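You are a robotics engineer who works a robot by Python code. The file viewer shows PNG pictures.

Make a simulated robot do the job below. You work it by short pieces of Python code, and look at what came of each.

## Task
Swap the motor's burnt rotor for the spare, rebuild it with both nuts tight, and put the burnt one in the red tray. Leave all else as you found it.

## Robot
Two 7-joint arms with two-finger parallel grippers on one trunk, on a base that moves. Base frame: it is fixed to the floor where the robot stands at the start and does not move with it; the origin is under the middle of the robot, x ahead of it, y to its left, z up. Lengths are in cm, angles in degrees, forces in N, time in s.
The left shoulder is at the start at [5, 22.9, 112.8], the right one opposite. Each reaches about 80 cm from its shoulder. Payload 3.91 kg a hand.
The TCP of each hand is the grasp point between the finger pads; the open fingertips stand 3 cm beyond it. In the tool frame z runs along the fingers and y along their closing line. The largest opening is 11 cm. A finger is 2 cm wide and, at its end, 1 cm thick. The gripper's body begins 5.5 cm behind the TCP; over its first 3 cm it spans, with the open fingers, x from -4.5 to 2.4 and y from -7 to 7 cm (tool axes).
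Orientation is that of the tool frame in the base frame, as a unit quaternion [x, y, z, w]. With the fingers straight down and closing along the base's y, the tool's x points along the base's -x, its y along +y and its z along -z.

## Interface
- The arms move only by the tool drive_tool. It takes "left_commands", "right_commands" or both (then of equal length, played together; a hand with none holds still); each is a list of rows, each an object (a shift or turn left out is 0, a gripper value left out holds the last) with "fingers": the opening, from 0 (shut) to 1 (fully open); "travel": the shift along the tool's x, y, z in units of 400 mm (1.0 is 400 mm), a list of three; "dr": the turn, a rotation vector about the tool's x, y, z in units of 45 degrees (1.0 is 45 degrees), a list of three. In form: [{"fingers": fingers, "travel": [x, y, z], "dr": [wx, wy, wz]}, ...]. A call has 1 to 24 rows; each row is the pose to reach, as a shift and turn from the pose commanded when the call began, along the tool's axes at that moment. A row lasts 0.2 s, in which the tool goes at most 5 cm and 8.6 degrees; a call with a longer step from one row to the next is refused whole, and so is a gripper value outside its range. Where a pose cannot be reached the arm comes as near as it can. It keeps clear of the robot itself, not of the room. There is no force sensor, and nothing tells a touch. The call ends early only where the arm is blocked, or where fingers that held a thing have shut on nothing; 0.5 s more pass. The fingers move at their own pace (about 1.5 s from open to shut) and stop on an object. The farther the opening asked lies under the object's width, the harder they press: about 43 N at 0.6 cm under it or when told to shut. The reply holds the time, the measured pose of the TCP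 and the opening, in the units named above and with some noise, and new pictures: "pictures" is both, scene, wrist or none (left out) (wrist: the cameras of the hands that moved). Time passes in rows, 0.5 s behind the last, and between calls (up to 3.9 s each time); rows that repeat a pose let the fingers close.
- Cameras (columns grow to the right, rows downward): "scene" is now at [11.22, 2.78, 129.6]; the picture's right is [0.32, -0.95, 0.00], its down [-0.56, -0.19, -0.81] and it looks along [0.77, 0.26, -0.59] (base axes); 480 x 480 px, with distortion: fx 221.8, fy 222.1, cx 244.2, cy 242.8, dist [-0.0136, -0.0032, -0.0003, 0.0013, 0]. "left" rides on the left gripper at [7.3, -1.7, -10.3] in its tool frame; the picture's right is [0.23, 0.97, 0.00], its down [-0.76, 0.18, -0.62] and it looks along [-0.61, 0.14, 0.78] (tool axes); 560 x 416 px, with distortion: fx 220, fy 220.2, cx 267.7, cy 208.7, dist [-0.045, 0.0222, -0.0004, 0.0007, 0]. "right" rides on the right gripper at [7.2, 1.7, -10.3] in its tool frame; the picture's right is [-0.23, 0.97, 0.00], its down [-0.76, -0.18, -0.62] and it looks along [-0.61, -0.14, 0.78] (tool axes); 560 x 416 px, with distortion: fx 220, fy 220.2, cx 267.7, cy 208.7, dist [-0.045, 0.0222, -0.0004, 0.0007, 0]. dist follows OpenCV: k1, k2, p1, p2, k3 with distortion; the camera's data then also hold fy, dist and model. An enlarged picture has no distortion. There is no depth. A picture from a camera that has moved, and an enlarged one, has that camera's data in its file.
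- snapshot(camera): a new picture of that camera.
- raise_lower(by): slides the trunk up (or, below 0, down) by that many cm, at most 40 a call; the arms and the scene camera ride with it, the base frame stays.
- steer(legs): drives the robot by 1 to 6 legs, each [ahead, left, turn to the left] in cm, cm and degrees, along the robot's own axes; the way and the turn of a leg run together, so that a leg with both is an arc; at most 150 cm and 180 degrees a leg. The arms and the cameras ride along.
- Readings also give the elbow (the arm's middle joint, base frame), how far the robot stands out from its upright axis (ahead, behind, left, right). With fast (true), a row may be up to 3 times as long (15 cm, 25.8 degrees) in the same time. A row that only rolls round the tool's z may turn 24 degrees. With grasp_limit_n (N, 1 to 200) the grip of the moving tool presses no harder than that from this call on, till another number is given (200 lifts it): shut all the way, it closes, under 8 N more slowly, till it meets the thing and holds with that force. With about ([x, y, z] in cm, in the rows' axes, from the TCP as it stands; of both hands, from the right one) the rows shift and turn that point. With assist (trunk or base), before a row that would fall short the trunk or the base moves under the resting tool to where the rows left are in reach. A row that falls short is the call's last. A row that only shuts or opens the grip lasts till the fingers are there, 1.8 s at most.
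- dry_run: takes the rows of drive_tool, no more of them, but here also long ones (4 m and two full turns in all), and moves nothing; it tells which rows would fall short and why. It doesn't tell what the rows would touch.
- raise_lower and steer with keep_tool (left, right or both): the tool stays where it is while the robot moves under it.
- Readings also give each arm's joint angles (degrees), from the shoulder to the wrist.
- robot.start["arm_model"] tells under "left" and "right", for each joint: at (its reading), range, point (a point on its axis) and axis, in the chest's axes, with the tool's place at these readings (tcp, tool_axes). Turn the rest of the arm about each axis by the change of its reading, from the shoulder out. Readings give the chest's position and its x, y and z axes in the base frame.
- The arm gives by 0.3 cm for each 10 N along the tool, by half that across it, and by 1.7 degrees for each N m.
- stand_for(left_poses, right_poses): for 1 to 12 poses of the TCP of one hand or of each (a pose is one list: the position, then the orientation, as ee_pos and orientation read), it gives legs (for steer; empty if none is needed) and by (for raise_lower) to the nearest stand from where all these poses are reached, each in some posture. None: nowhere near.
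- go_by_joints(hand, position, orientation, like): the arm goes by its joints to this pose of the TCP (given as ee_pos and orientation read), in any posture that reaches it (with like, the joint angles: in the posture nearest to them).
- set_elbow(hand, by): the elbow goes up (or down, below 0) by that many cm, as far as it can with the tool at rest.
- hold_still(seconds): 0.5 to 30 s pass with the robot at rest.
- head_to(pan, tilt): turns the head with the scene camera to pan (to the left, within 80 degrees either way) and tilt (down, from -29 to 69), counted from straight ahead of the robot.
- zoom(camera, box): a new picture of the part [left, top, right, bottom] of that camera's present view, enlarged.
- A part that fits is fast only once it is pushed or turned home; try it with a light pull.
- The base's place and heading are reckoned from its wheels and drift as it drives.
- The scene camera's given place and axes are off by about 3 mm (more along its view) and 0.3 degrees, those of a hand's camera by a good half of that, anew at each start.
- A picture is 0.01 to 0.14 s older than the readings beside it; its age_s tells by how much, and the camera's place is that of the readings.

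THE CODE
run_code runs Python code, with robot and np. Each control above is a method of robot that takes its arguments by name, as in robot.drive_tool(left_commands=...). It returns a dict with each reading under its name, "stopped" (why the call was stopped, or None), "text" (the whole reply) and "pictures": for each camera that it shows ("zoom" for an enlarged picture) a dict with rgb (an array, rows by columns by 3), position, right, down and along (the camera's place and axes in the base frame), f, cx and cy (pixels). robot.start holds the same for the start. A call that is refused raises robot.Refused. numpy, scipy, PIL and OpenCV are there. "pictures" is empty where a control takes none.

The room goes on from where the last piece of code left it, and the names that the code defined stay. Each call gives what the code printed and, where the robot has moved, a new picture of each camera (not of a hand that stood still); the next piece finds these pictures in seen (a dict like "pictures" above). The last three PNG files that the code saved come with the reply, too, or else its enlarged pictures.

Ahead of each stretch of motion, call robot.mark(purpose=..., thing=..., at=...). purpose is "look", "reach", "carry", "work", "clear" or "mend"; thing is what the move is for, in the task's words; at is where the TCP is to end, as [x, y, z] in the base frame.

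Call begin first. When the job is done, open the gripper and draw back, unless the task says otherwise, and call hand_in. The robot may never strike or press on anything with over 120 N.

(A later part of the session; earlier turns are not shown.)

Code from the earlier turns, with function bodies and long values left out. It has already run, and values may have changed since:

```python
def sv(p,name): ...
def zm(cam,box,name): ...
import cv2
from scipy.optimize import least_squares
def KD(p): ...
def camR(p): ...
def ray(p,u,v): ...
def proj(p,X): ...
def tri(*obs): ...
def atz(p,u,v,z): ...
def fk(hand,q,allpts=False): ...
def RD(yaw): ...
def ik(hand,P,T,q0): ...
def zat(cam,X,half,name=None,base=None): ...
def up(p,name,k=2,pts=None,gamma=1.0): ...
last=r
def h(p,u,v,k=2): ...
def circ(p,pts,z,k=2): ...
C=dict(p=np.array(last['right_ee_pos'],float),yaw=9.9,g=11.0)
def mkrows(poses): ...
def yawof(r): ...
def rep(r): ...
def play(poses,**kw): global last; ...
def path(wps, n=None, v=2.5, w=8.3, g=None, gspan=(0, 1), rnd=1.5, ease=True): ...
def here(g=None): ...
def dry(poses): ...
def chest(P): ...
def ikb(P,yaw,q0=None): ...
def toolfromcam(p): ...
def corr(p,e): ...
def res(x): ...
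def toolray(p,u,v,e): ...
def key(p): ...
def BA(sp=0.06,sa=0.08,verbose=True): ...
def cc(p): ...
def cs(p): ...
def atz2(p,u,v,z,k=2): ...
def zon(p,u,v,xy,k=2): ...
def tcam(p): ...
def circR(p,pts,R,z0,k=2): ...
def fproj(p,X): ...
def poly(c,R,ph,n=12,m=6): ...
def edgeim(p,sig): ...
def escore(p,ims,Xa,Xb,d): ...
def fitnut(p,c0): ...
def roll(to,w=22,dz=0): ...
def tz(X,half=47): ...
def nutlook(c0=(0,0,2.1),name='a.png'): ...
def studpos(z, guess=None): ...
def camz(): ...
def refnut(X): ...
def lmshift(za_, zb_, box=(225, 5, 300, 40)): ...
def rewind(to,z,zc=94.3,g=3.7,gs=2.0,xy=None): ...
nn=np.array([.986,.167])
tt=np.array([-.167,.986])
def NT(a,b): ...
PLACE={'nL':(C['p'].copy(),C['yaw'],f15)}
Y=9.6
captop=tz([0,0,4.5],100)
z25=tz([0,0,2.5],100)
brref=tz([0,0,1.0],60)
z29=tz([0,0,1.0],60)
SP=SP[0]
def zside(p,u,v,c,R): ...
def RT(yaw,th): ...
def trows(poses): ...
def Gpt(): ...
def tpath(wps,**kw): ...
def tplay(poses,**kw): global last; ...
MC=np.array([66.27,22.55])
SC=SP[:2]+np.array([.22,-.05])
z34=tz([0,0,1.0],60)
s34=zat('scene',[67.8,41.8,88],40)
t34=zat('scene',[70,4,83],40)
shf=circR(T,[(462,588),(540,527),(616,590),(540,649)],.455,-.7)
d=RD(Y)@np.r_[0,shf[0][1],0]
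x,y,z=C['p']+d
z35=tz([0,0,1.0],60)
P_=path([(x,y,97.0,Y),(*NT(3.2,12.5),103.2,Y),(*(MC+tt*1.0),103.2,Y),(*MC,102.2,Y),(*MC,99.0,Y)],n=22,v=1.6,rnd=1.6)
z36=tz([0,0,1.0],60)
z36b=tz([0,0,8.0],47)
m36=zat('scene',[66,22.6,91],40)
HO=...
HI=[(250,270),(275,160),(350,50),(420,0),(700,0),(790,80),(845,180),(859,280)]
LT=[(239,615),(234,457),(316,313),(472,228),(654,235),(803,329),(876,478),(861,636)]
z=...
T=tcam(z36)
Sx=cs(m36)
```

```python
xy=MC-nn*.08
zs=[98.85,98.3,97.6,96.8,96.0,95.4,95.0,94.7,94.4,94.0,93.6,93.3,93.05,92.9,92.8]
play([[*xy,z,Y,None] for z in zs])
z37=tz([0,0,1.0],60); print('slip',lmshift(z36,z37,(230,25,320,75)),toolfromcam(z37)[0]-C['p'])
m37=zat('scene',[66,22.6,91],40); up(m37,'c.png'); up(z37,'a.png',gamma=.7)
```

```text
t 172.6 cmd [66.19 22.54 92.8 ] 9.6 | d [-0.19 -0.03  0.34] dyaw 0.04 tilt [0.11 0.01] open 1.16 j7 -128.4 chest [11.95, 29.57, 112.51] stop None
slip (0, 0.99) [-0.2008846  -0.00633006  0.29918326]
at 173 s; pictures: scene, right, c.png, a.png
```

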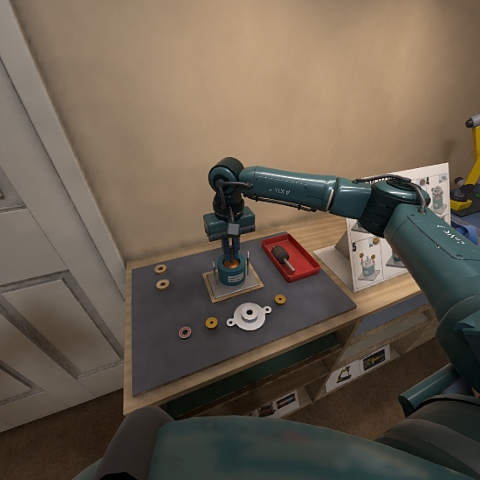

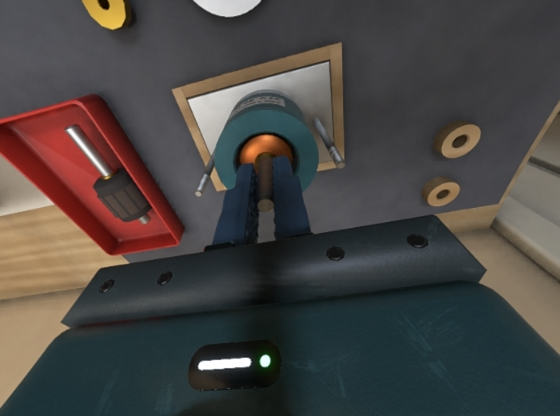

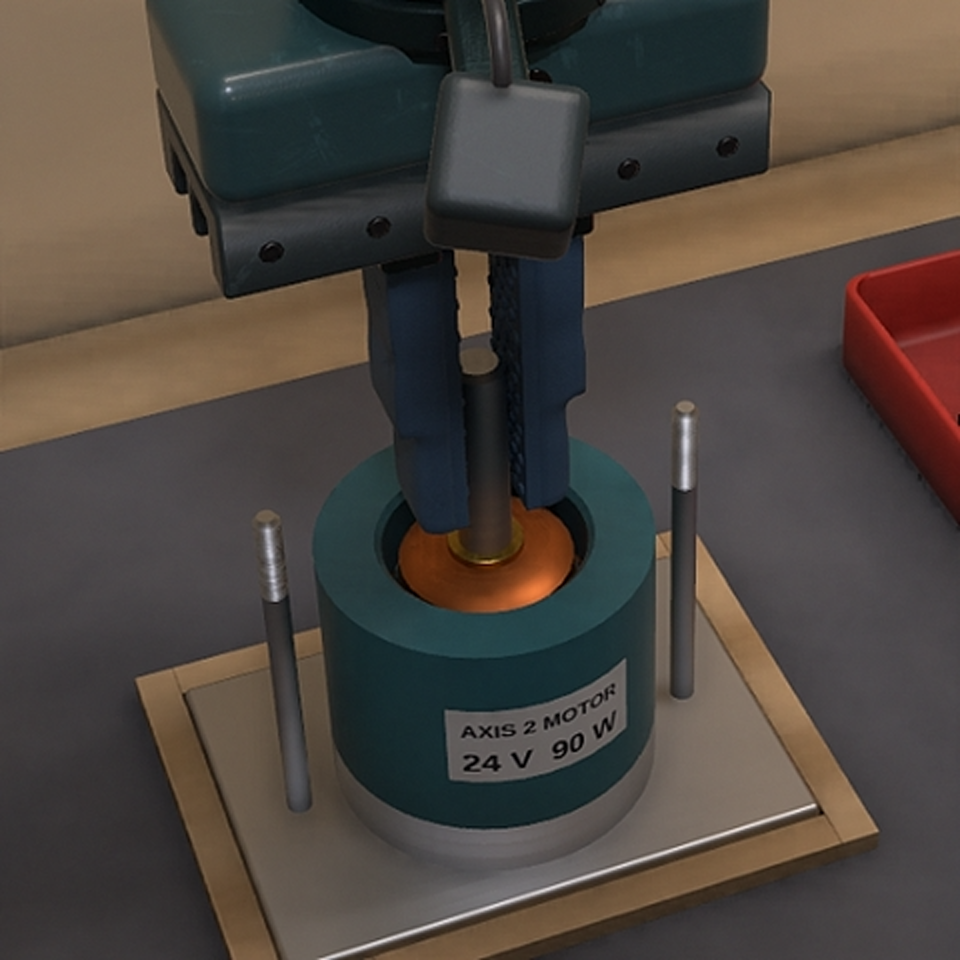

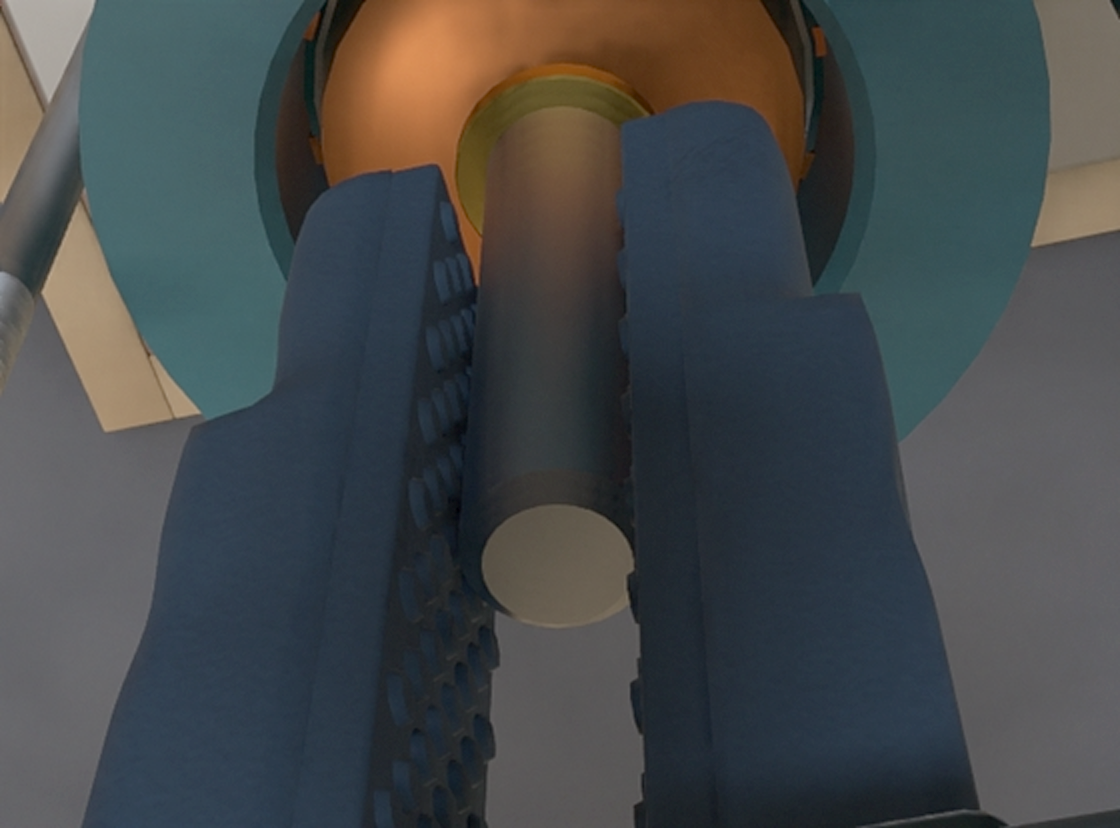

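```python
play([here(2.4)])
z38=tz([0,0,1.0],60); up(z38,'b.png',gamma=.7)
robot.mark(purpose="reach",thing="bearing",at=[52.5,35.9,84.25])
x,y,z=C['p']; b=PLACE['br'][0]
P_=path([(x,y,98.3,Y),(*NT(-7.5,9),95.5,Y),(b[0],b[1],89,Y),(b[0],b[1],b[2]+.02,Y)],v=1.9,rnd=1.6,g=4.0,gspan=(0,.3))
print(np.array([q[:3] for q in P_]).round(2)[:6])
play(P_)
z39=tz([0,0,1.0],60); up(z39,'a.png',gamma=.7)
def shift2(a,b,box,pad=40):
    A=cv2.cvtColor(np.asarray(a['rgb']).astype(np.uint8),cv2.COLOR_RGB2GRAY); B=cv2.cvtColor(np.asarray(b['rgb']).astype(np.uint8),cv2.COLOR_RGB2GRAY)
    t=A[box[1]:box[3],box[0]:box[2]]; x0=max(box[0]-pad,0); y0=max(box[1]-pad,0)
    m=cv2.matchTemplate(B[y0:box[3]+pad,x0:box[2]+pad],t,cv2.TM_CCOEFF_NORMED); _,s,_,l=cv2.minMaxLoc(m)
    return l[0]+x0-box[0],l[1]+y0-box[1],round(s,2)
print(shift2(z29,z39,(185,65,375,228)))
m39=zat('scene',[66,22.6,89],40); up(m39,'c.png')
```

```text
t 173.2 cmd [66.19 22.54 92.8 ] 9.6 | d [-0.22  0.01  0.11] dyaw 0.04 tilt [0. 0.] open 2.36 j7 -128.5 chest [11.95, 29.58, 112.5] stop None
[[66.19 22.54 93.46]
 [66.19 22.54 94.86]
 [66.19 22.54 96.73]
 [65.73 22.93 97.85]
 [64.57 23.92 97.8 ]
 [63.18 25.1  97.37]]
t 177.5 cmd [52.62 35.88 84.17] 9.6 | d [-0.08  0.1   0.1 ] dyaw -0.08 tilt [0.11 0.01] open 4.06 j7 -98.7 chest [11.94, 29.58, 112.5] stop None
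(-7, 2, 0.98)
at 177 s; pictures: scene, right, b.png, a.png, c.png
```

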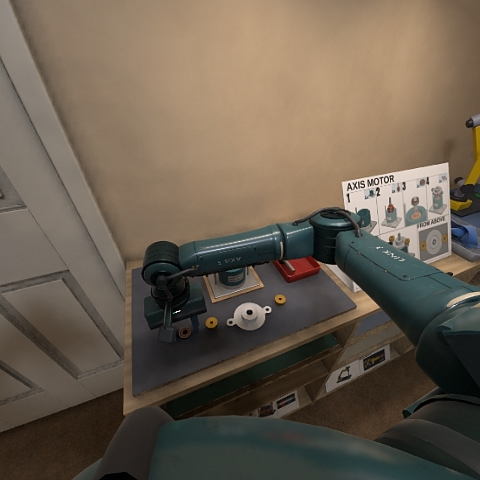

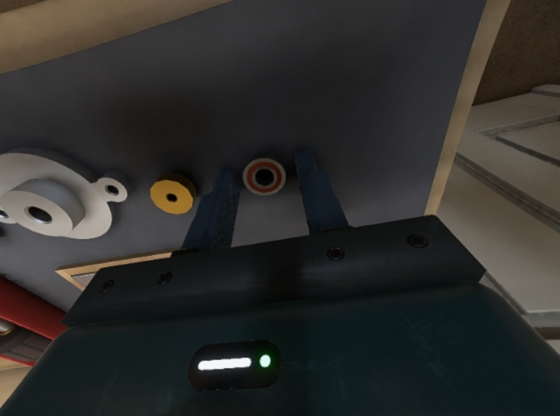

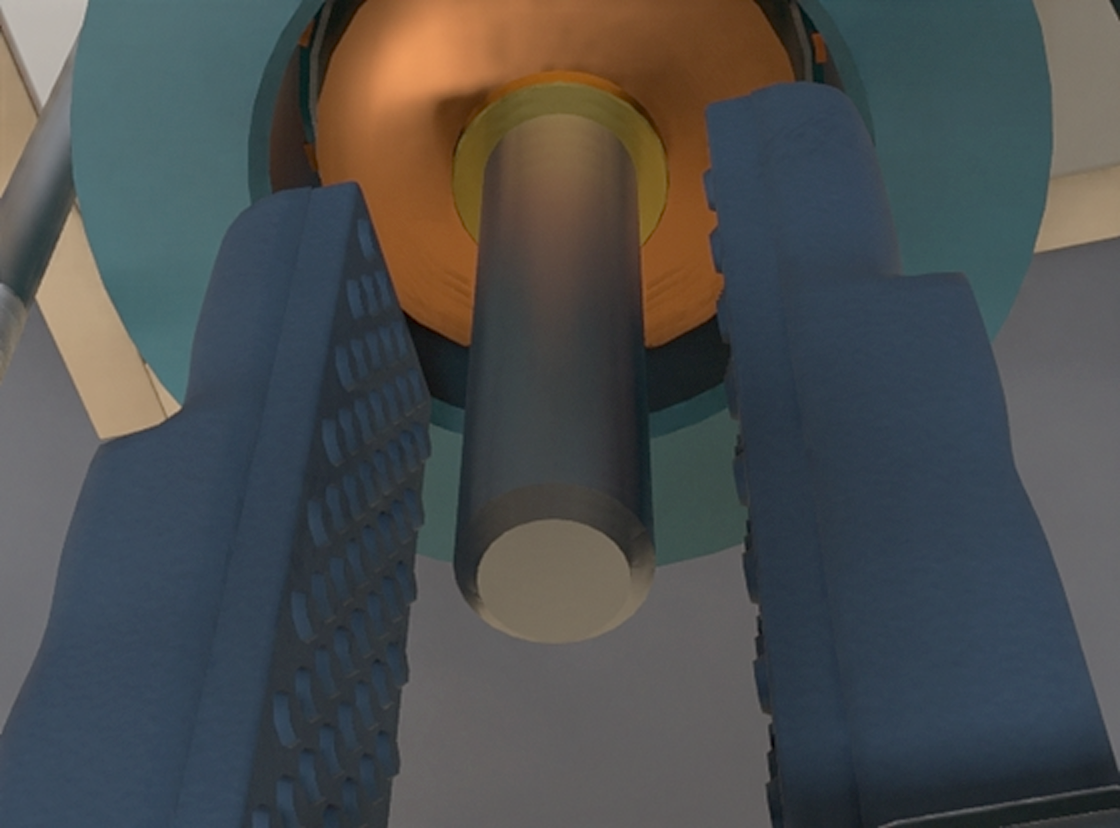

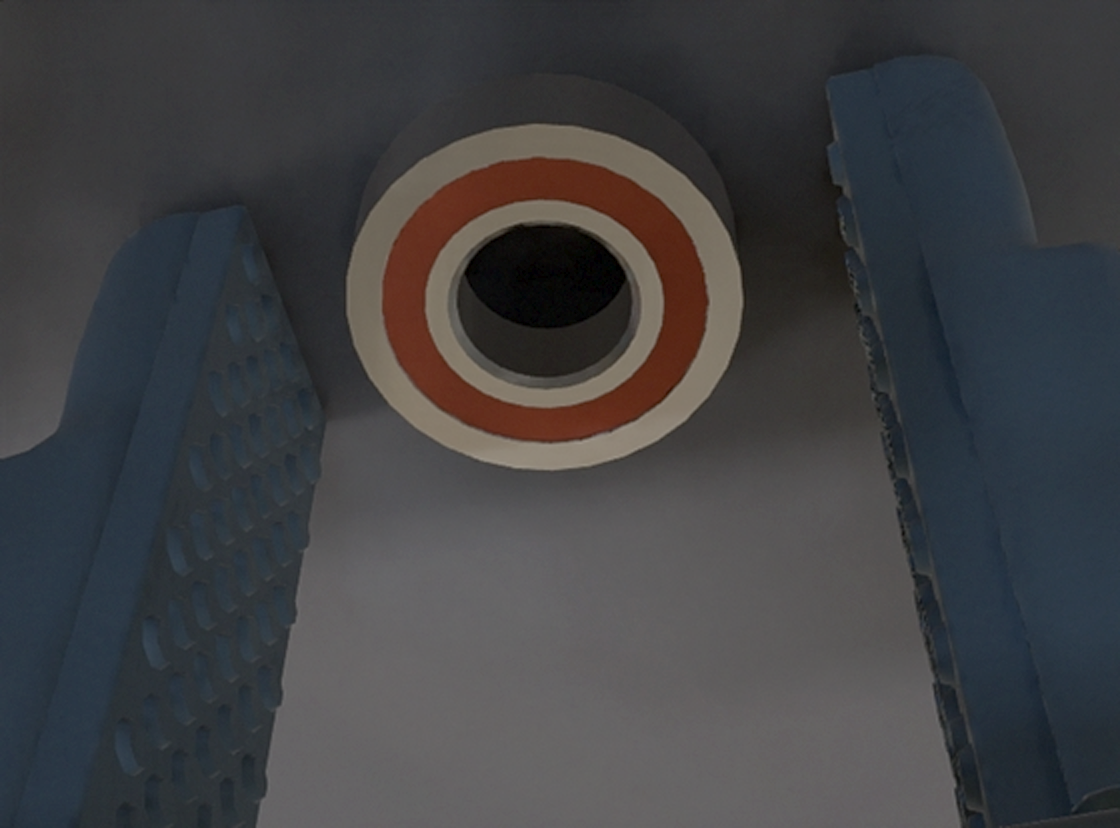

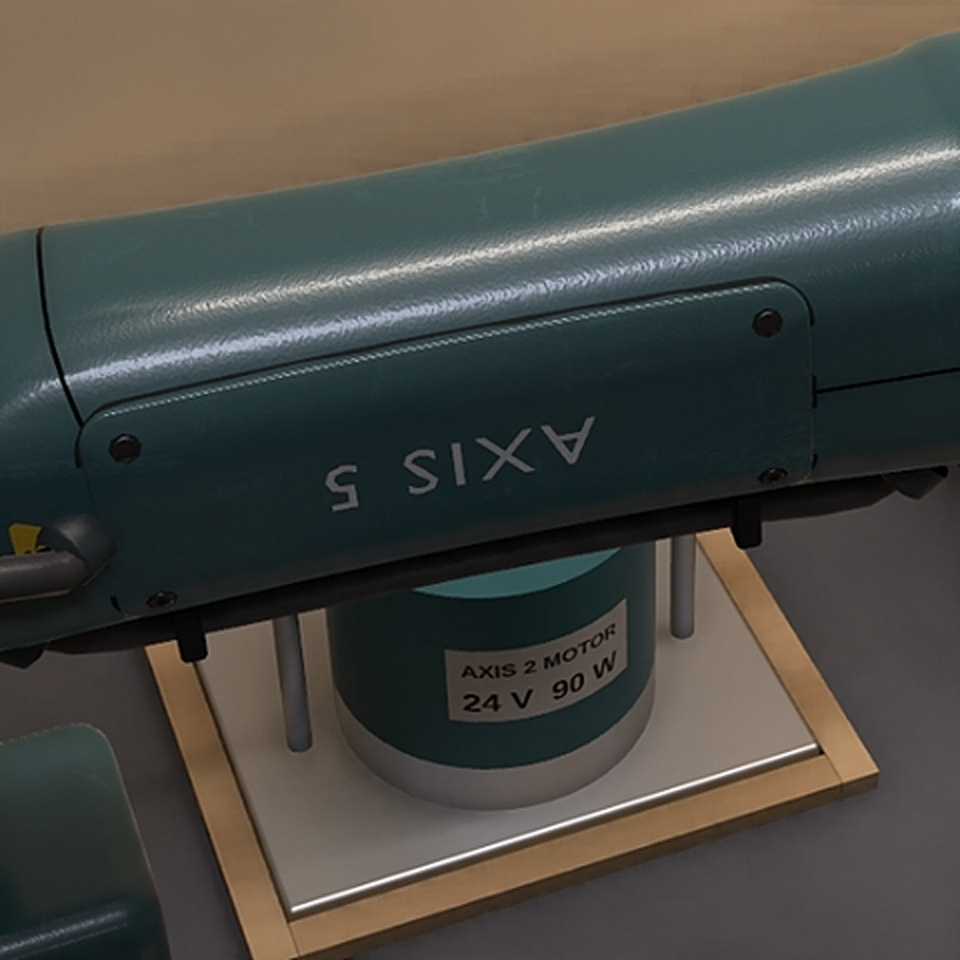

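```python
print('shaft in tool at release',circR(tcam(z38),[(476,578),(553,519),(631,581),(555,642)],.455,-.8)[:2])
x,y,z=C['p']; y-=.08
play([[x,y,z,Y,3.4],[x,y,z,Y,2.1]])
robot.mark(purpose="carry",thing="bearing",at=[66.0,22.6,91.8])
xy=np.array([66.20,22.53])
P_=path([(x,y,89.5,Y),(*NT(-6,7),98,Y),(*xy,99.5,Y),(*xy,97.2,Y)],v=1.8,rnd=1.6)
print(np.array([q[:3] for q in P_]).round(2)[-9:])
play(P_)
z40=tz([0,0,3.5],47); up(z40,'a.png',gamma=.7)
z40b=tz([0,0,6],90); up(z40b,'b.png',gamma=.7)
m40=zat('scene',[66,22.6,92],40); up(m40,'c.png')
```

```text
shaft in tool at release (array([ 0.069, -0.014, -0.893]), 0.002)
t 178.7 cmd [52.62 35.8  84.17] 9.6 | d [-0.12  0.08  0.13] dyaw -0.08 tilt [0.11 0.01] open 2.66 j7 -98.7 chest [11.94, 29.58, 112.5] stop None
[[58.72 28.83 97.53]
 [59.86 27.78 98.17]
 [61.17 26.68 98.46]
 [62.5  25.58 98.74]
 [63.83 24.49 99.01]
 [65.14 23.4  99.26]
 [65.99 22.7  98.8 ]
 [66.2  22.53 97.81]
 [66.2  22.53 97.2 ]]
t 182.9 cmd [66.2  22.53 97.2 ] 9.6 | d [-0.05 -0.01  0.11] dyaw 0.04 tilt [0.11 0.01] open 2.66 j7 -128.4 chest [11.95, 29.58, 112.5] stop None
at 183 s; pictures: scene, right, a.png, b.png, c.png
```

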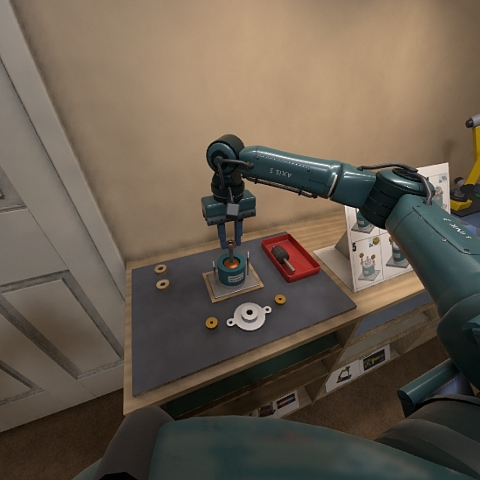

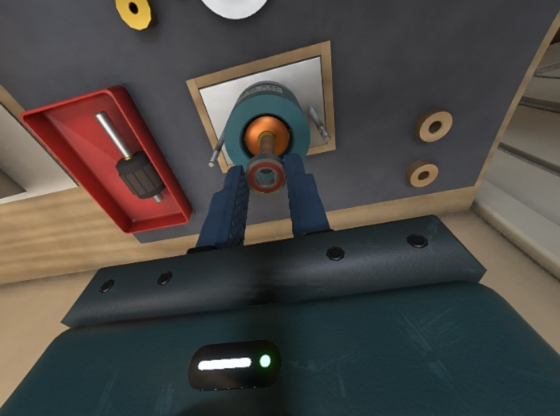

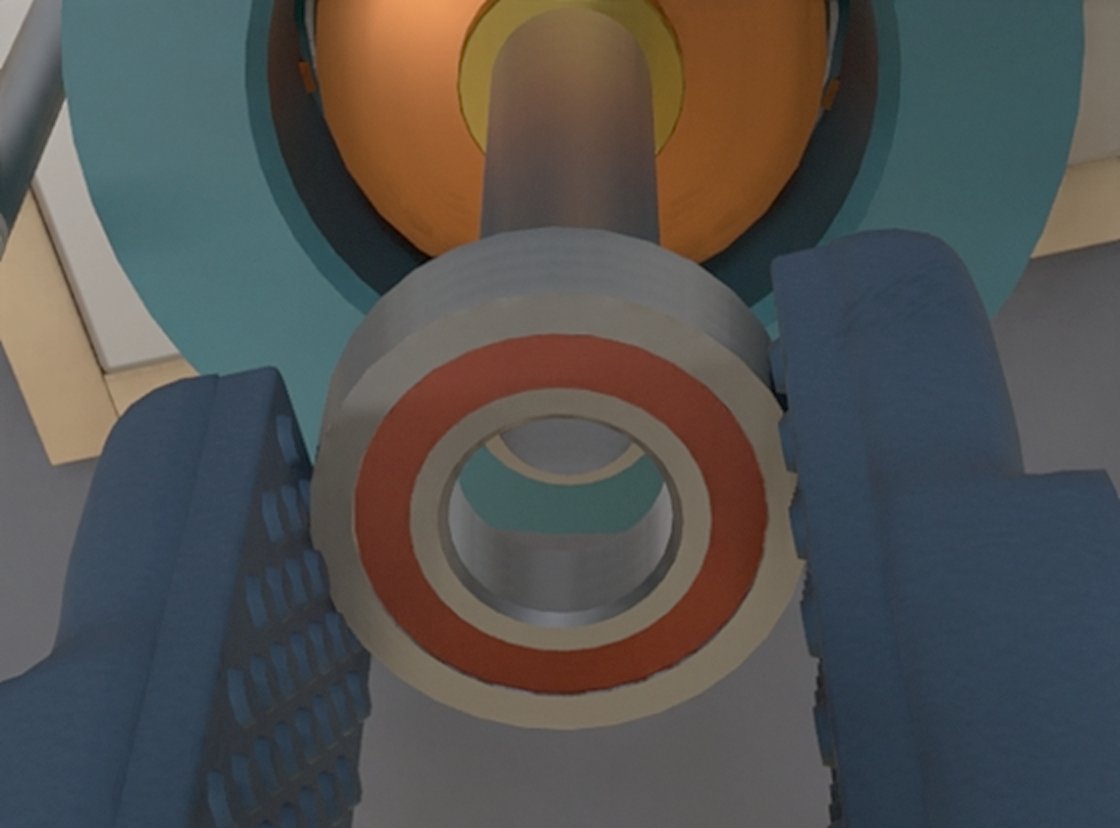

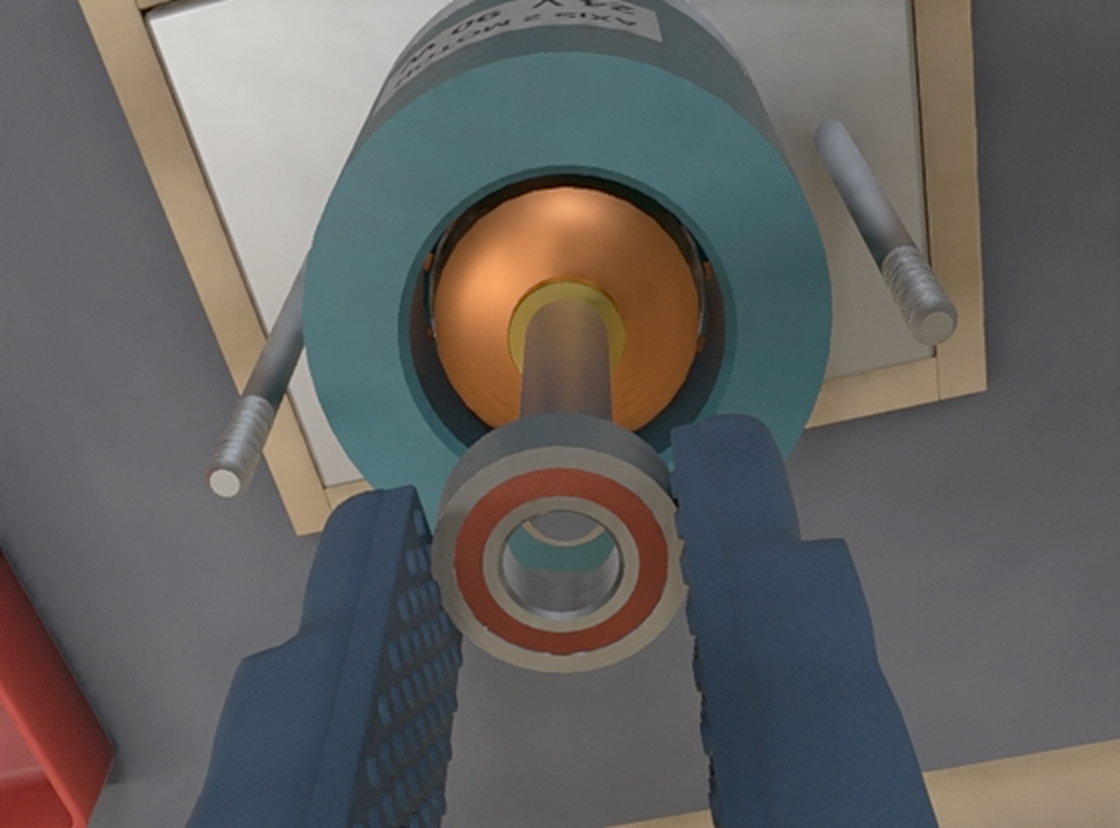

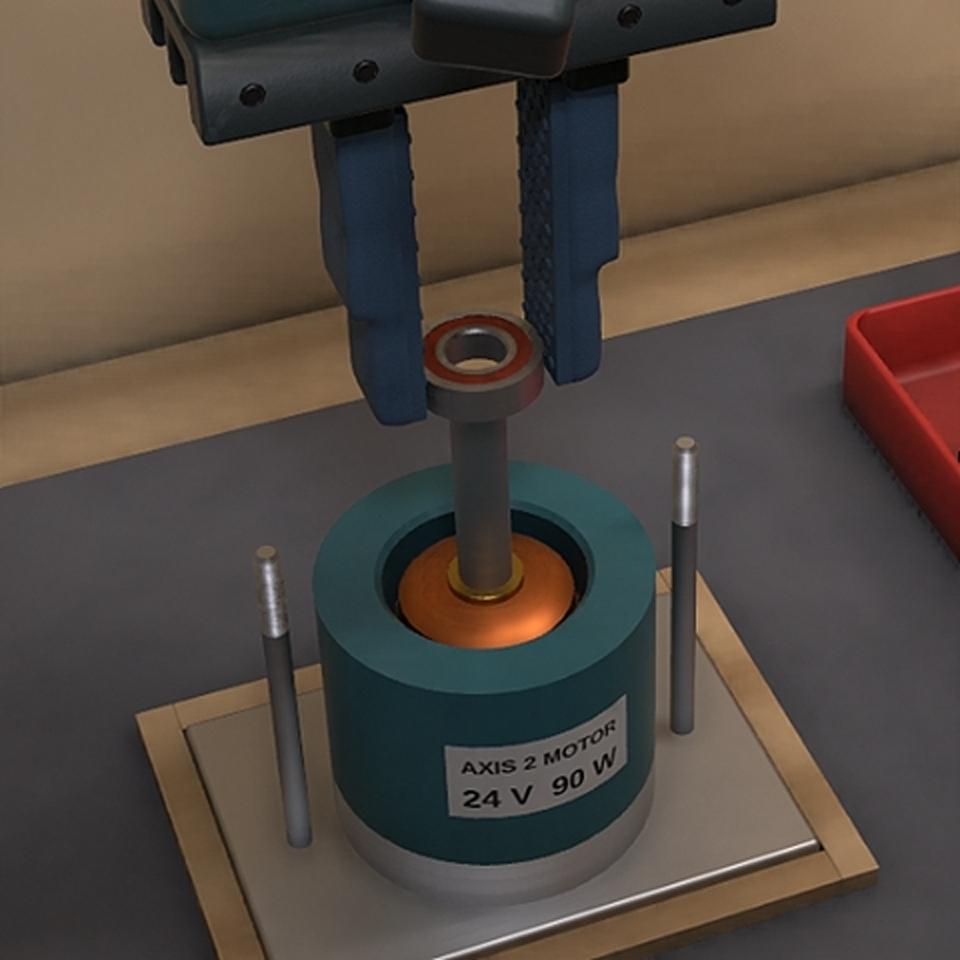

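```python
def studs(T,a,b,L=9.637,z0=6):
    f=lambda z: np.linalg.norm(atz2(T,*a,z)-atz2(T,*b,z)); z=z0+(L-f(z0))/(f(z0+1)-f(z0))
    A,B=atz2(T,*a,z),atz2(T,*b,z); return A.round(3),B.round(3),((A+B)/2).round(3)
st=studs(tcam(z40b),(225,483),(935,327)); print(st)
def circF(p,pts,z,R):
    X=np.array([atz2(p,u,v,z)[:2] for u,v in pts]); s=least_squares(lambda c:np.hypot(*(X-c).T)-R,np.zeros(2)); return s.x.round(3),np.abs(s.fun).max().round(3)
T=tcam(z40); zt=st[2][2]-2.79
for z in (zt,3.6): print('shaft',z,circF(T,[(499,435),(525,463),(567,474),(605,466),(633,441)],z,.455),circF(T,[(484,445),(520,474),(567,485),(615,474),(645,452)],z+.15,.604))
print('collar',atz2(tcam(z40b),567,335,zt+5.08))
for z in (2.25,2.32): print('bearing',circ(T,[(356,510),(561,334),(767,515),(561,694),(415,390),(706,390)],z)[0])
Sx=cs(m40); print(tri(h(cc(z40),561,519),h(Sx,477.5,349)),tri(h(cc(z40b),225,483),h(Sx,685.5,442)),tri(h(cc(z40b),935,327),h(Sx,266,552)))
```

```text
(array([-0.038, -4.795,  6.448]), array([-0.043,  4.842,  6.448]), array([-0.041,  0.024,  6.448]))
shaft 3.6580000000000004 (array([0.002, 0.026]), np.float64(0.003)) (array([-0.007,  0.021]), np.float64(0.001))
shaft 3.6 (array([0.034, 0.034]), np.float64(0.003)) (array([0.026, 0.029]), np.float64(0.001))
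collar [0.05927858 0.0487082  8.738     ]
bearing [0.037 0.006 1.142]
bearing [-0.003 -0.004  1.149]
(array([66.14, 22.53, 94.86]), [0.02, 0.02]) (array([66.91, 17.84, 90.87]), [0.05, 0.05]) (array([65.38, 27.38, 90.73]), [0.03, 0.03])
at 183 s; pictures: none, as the robot has not moved
```

```python
xy=C['p'][:2]+tt*.025
play([[*xy,z,Y,None] for z in (97.05,96.85,96.6,96.3,95.9,95.5)])
lag=last['right_ee_pos'][2]-C['p'][2]
if lag<0.4:
    play([[*xy,z,Y,None] for z in (95.0,94.2,93.4,92.7,92.2,91.9,91.7,91.55)])
z41=tz([0,0,1.0],60); up(z41,'a.png',gamma=.7); up(brref,'b.png',gamma=.7)
m41=zat('scene',[66,22.6,90],40); up(m41,'c.png')
```

```text
t 184.6 cmd [66.2  22.55 95.5 ] 9.6 | d [0.03 0.1  0.07] dyaw -0.08 tilt [0.11 0.01] open 2.66 j7 -128.3 chest [11.94, 29.58, 112.5] stop None
t 186.3 cmd [66.2  22.55 91.55] 9.6 | d [-0.16  0.01  0.45] dyaw -0.08 tilt [0.11 0.01] open 2.66 j7 -128.4 chest [11.91, 29.62, 112.54] stop None
at 186 s; pictures: scene, right, a.png, b.png, c.png
```

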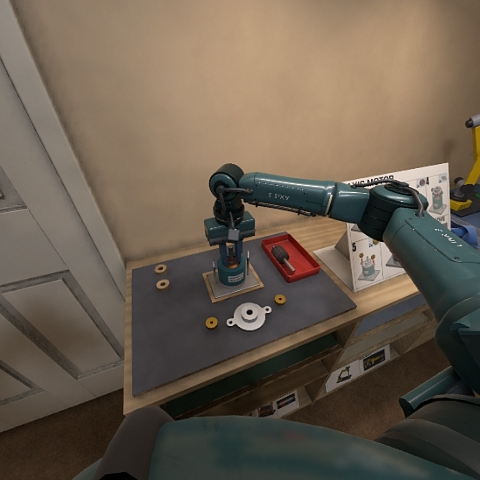

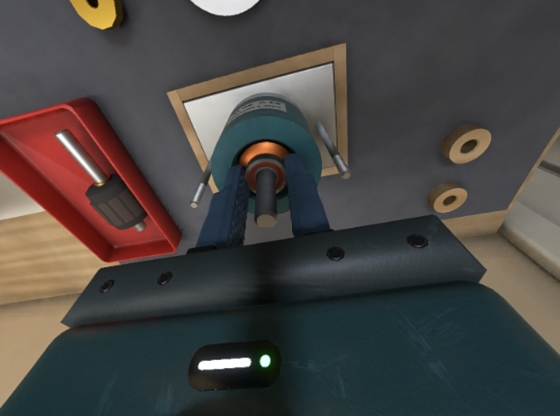

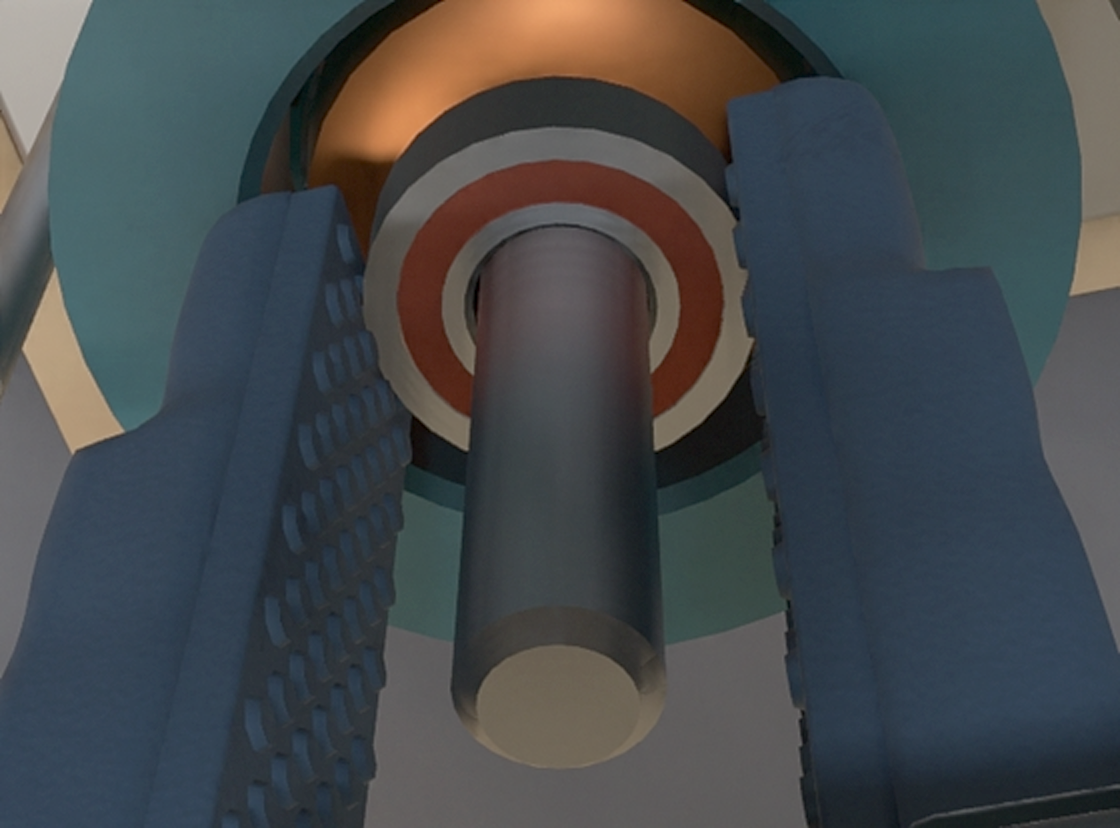

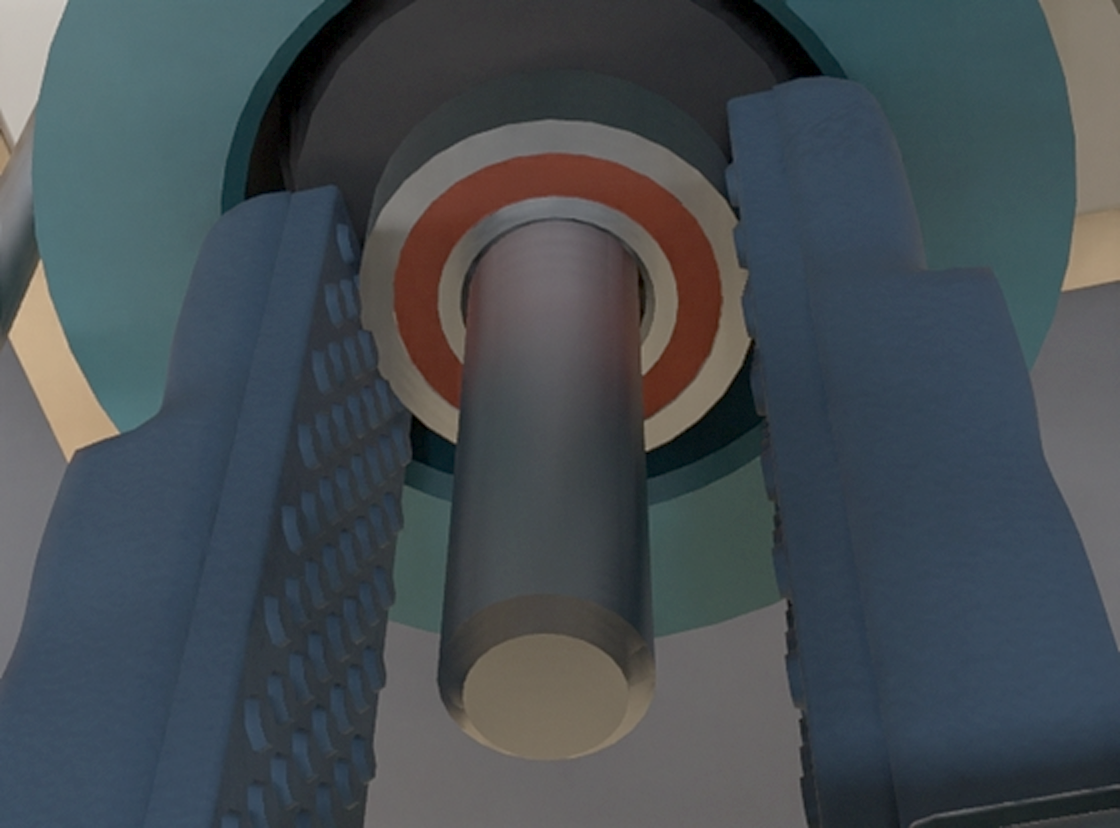

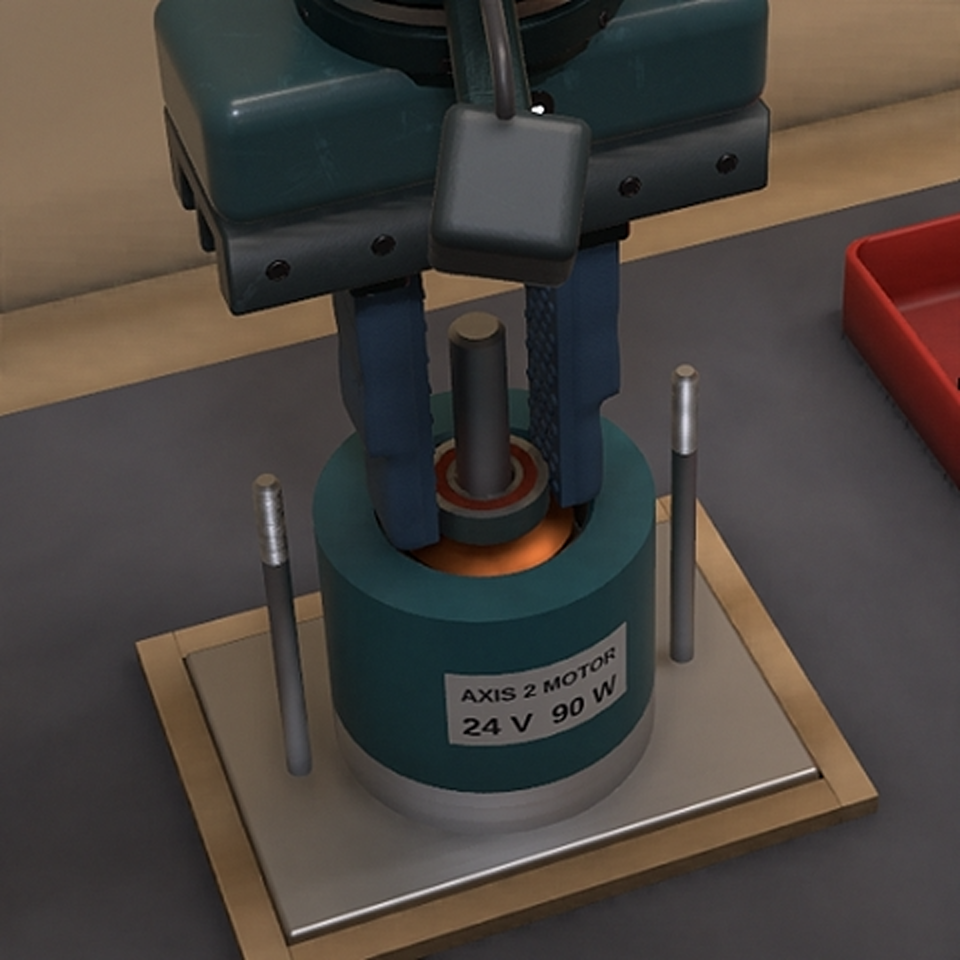

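```python
x,y,z=C['p']
play([[x,y,91.8,Y,None],[x,y,91.8,Y,4.0]])
z42=tz([0,0,1.0],60); up(z42,'b.png',gamma=.7)
robot.mark(purpose="reach",thing="motor's end cap",at=[53.6,20.5,85.3])
b=PLACE['cap'][0]+np.array([0,-.07,0])
P_=path([(x,y,98.3,Y),(*NT(-8.5,0),95.5,Y),(b[0],b[1],90,Y),(b[0],b[1],b[2],Y)],v=1.9,rnd=1.6,g=5.3,gspan=(.1,.5))
play(P_)
z43=tz([0,0,2.5],100); up(z43,'a.png'); print(shift2(z25,z43,(200,135,360,295)),shift2(z25,z43,(60,190,135,262)),shift2(z25,z43,(435,105,520,190)))
m43=zat('scene',[66,22.6,89],40); up(m43,'c.png')
```

```text
t 187.0 cmd [66.2  22.55 91.8 ] 9.6 | d [-0.04 -0.    0.01] dyaw -0.08 tilt [ 0.12 -0.1 ] open 3.97 j7 -128.5 chest [11.94, 29.62, 112.52] stop None
t 190.9 cmd [53.69 20.47 85.22] 9.6 | d [-0.2   0.08  0.15] dyaw -0.08 tilt [-0.01  0.11] open 5.28 j7 -110.0 chest [11.87, 29.59, 113.08] stop None
(3, 0, 0.99) (3, 0, 0.87) (2, 1, 0.95)
at 191 s; pictures: scene, right, b.png, a.png, c.png
```

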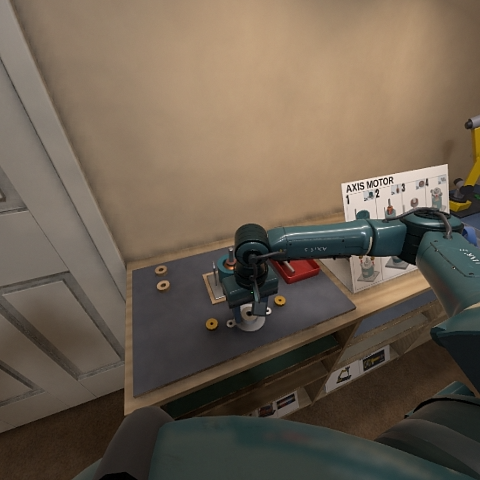

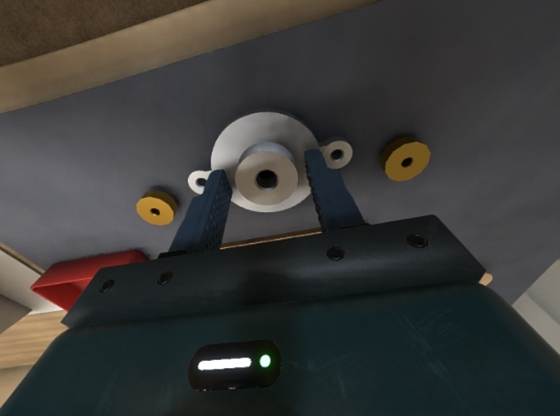

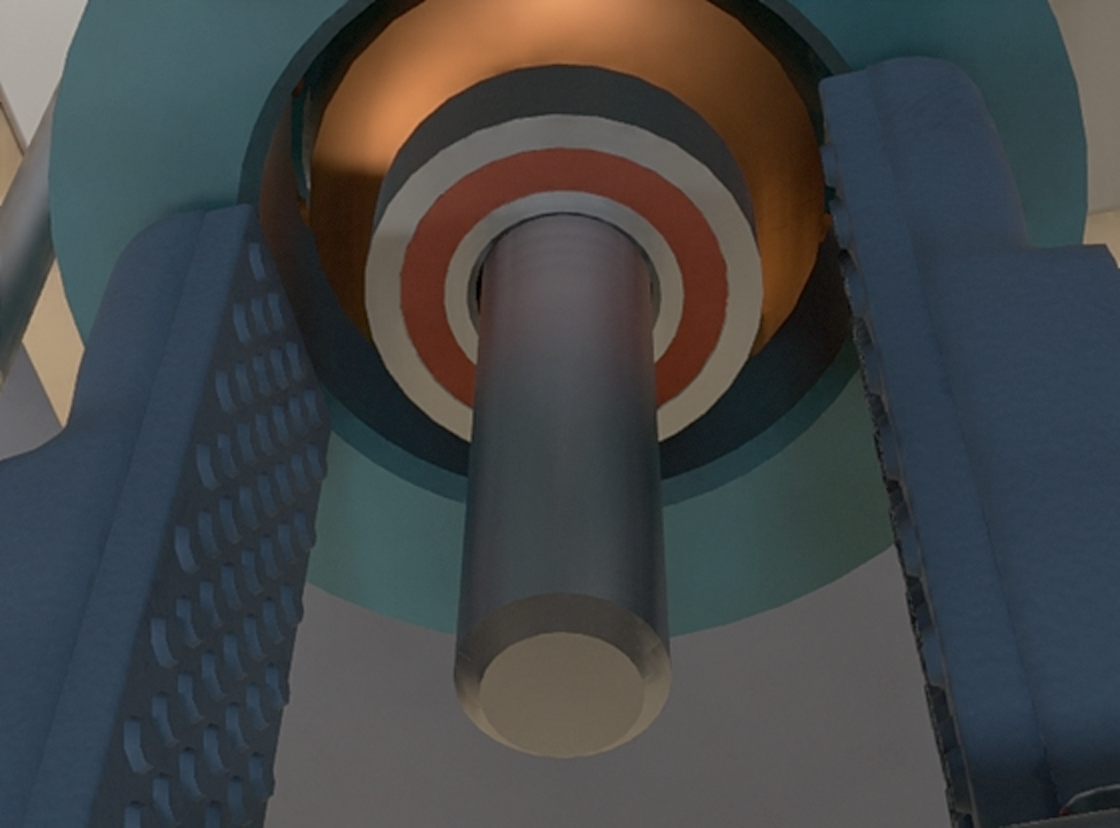

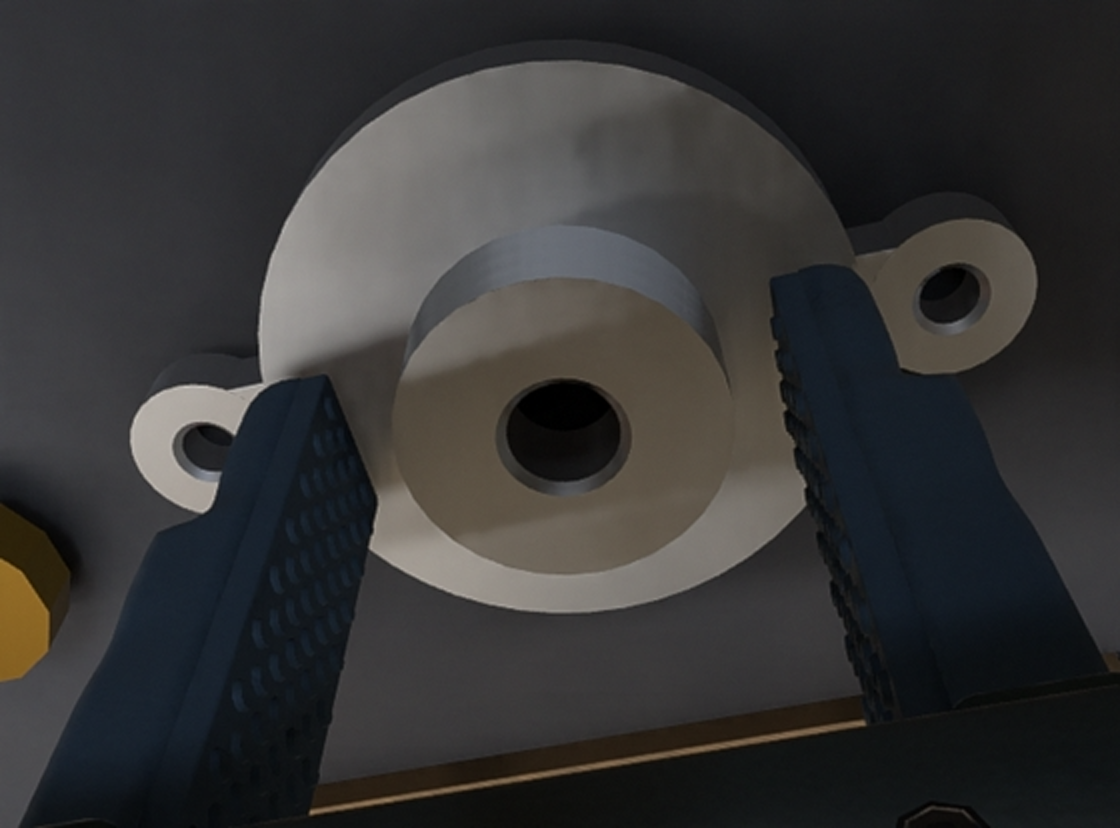

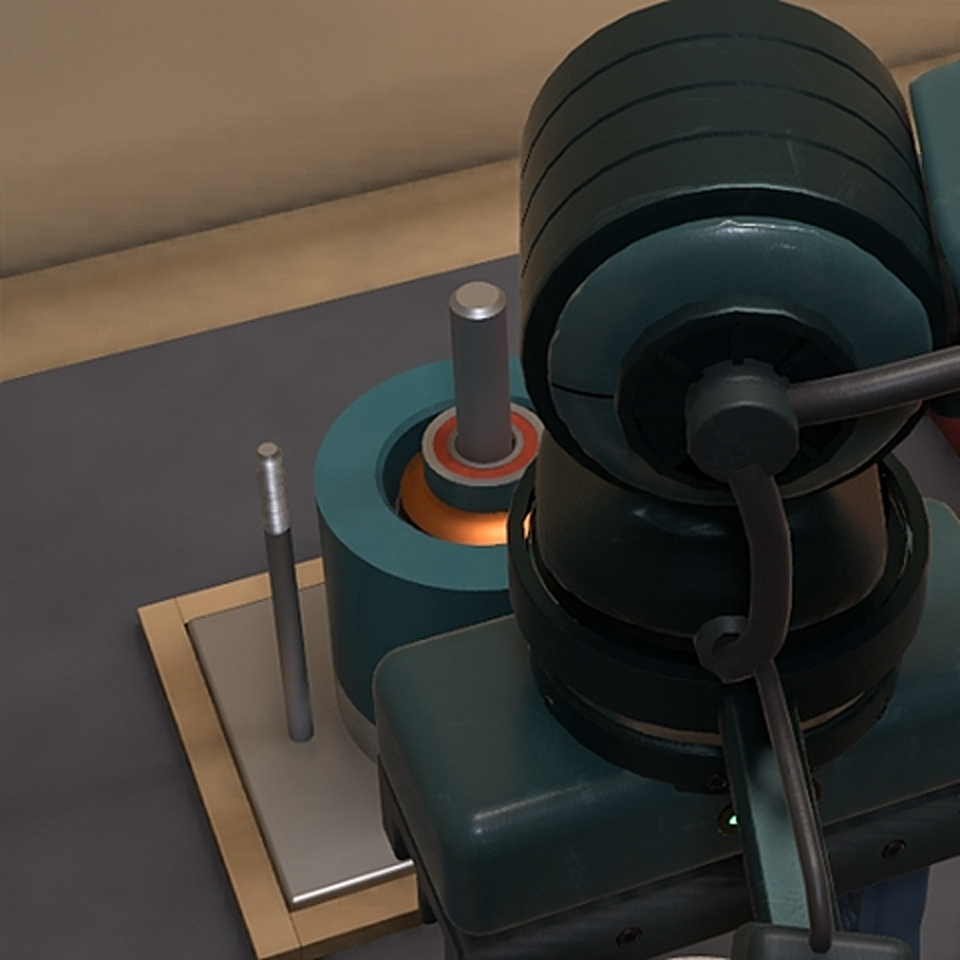

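```python
x,y,z=C['p']; y+=.06
play([[x,y,z,Y,4.6],[x,y,z,Y,3.3]])
robot.mark(purpose="carry",thing="motor's end cap",at=[66.0,22.6,92.8])
xy=np.array([66.21,22.58])
P_=path([(x,y,90.5,Y),(*NT(-10.5,0),96,Y),(*NT(-6,0),99.8,Y),(*xy,99.8,Y),(*xy,97.3,Y)],v=1.7,rnd=1.4)
print(np.array([q[:3] for q in P_]).round(2)[-10:])
play(P_)
z44=tz([0,0,4.5],100); up(z44,'a.png')
z44L=tz([0,4.8,5],47); up(z44L,'b.png'); z44R=tz([0,-4.8,5],47)
m44=zat('scene',[66,22.6,91],40); up(m44,'c.png')
print(shift2(captop,z44,(200,170,360,330)),shift2(captop,z44,(60,228,135,298)),shift2(captop,z44,(435,140,520,228)))
```

```text
t 192.1 cmd [53.69 20.53 85.22] 9.6 | d [-0.08  0.07  0.17] dyaw -0.08 tilt [-0.01  0.11] open 3.93 j7 -109.9 chest [11.88, 29.59, 113.08] stop None
[[56.96 21.1  97.11]
 [58.16 21.3  98.13]
 [59.36 21.5  99.12]
 [60.72 21.72 99.7 ]
 [62.25 21.96 99.8 ]
 [63.82 22.21 99.8 ]
 [65.3  22.44 99.71]
 [66.11 22.56 98.94]
 [66.21 22.58 97.86]
 [66.21 22.58 97.3 ]]
t 196.1 cmd [66.21 22.58 97.3 ] 9.6 | d [-0.03 -0.04  0.14] dyaw -0.08 tilt [-0.01  0.11] open 3.92 j7 -128.5 chest [11.91, 29.54, 113.09] stop None
(0, -1, 0.96) (1, -1, 0.98) (-1, -1, 0.94)
at 196 s; pictures: scene, right, a.png, b.png, c.png
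```

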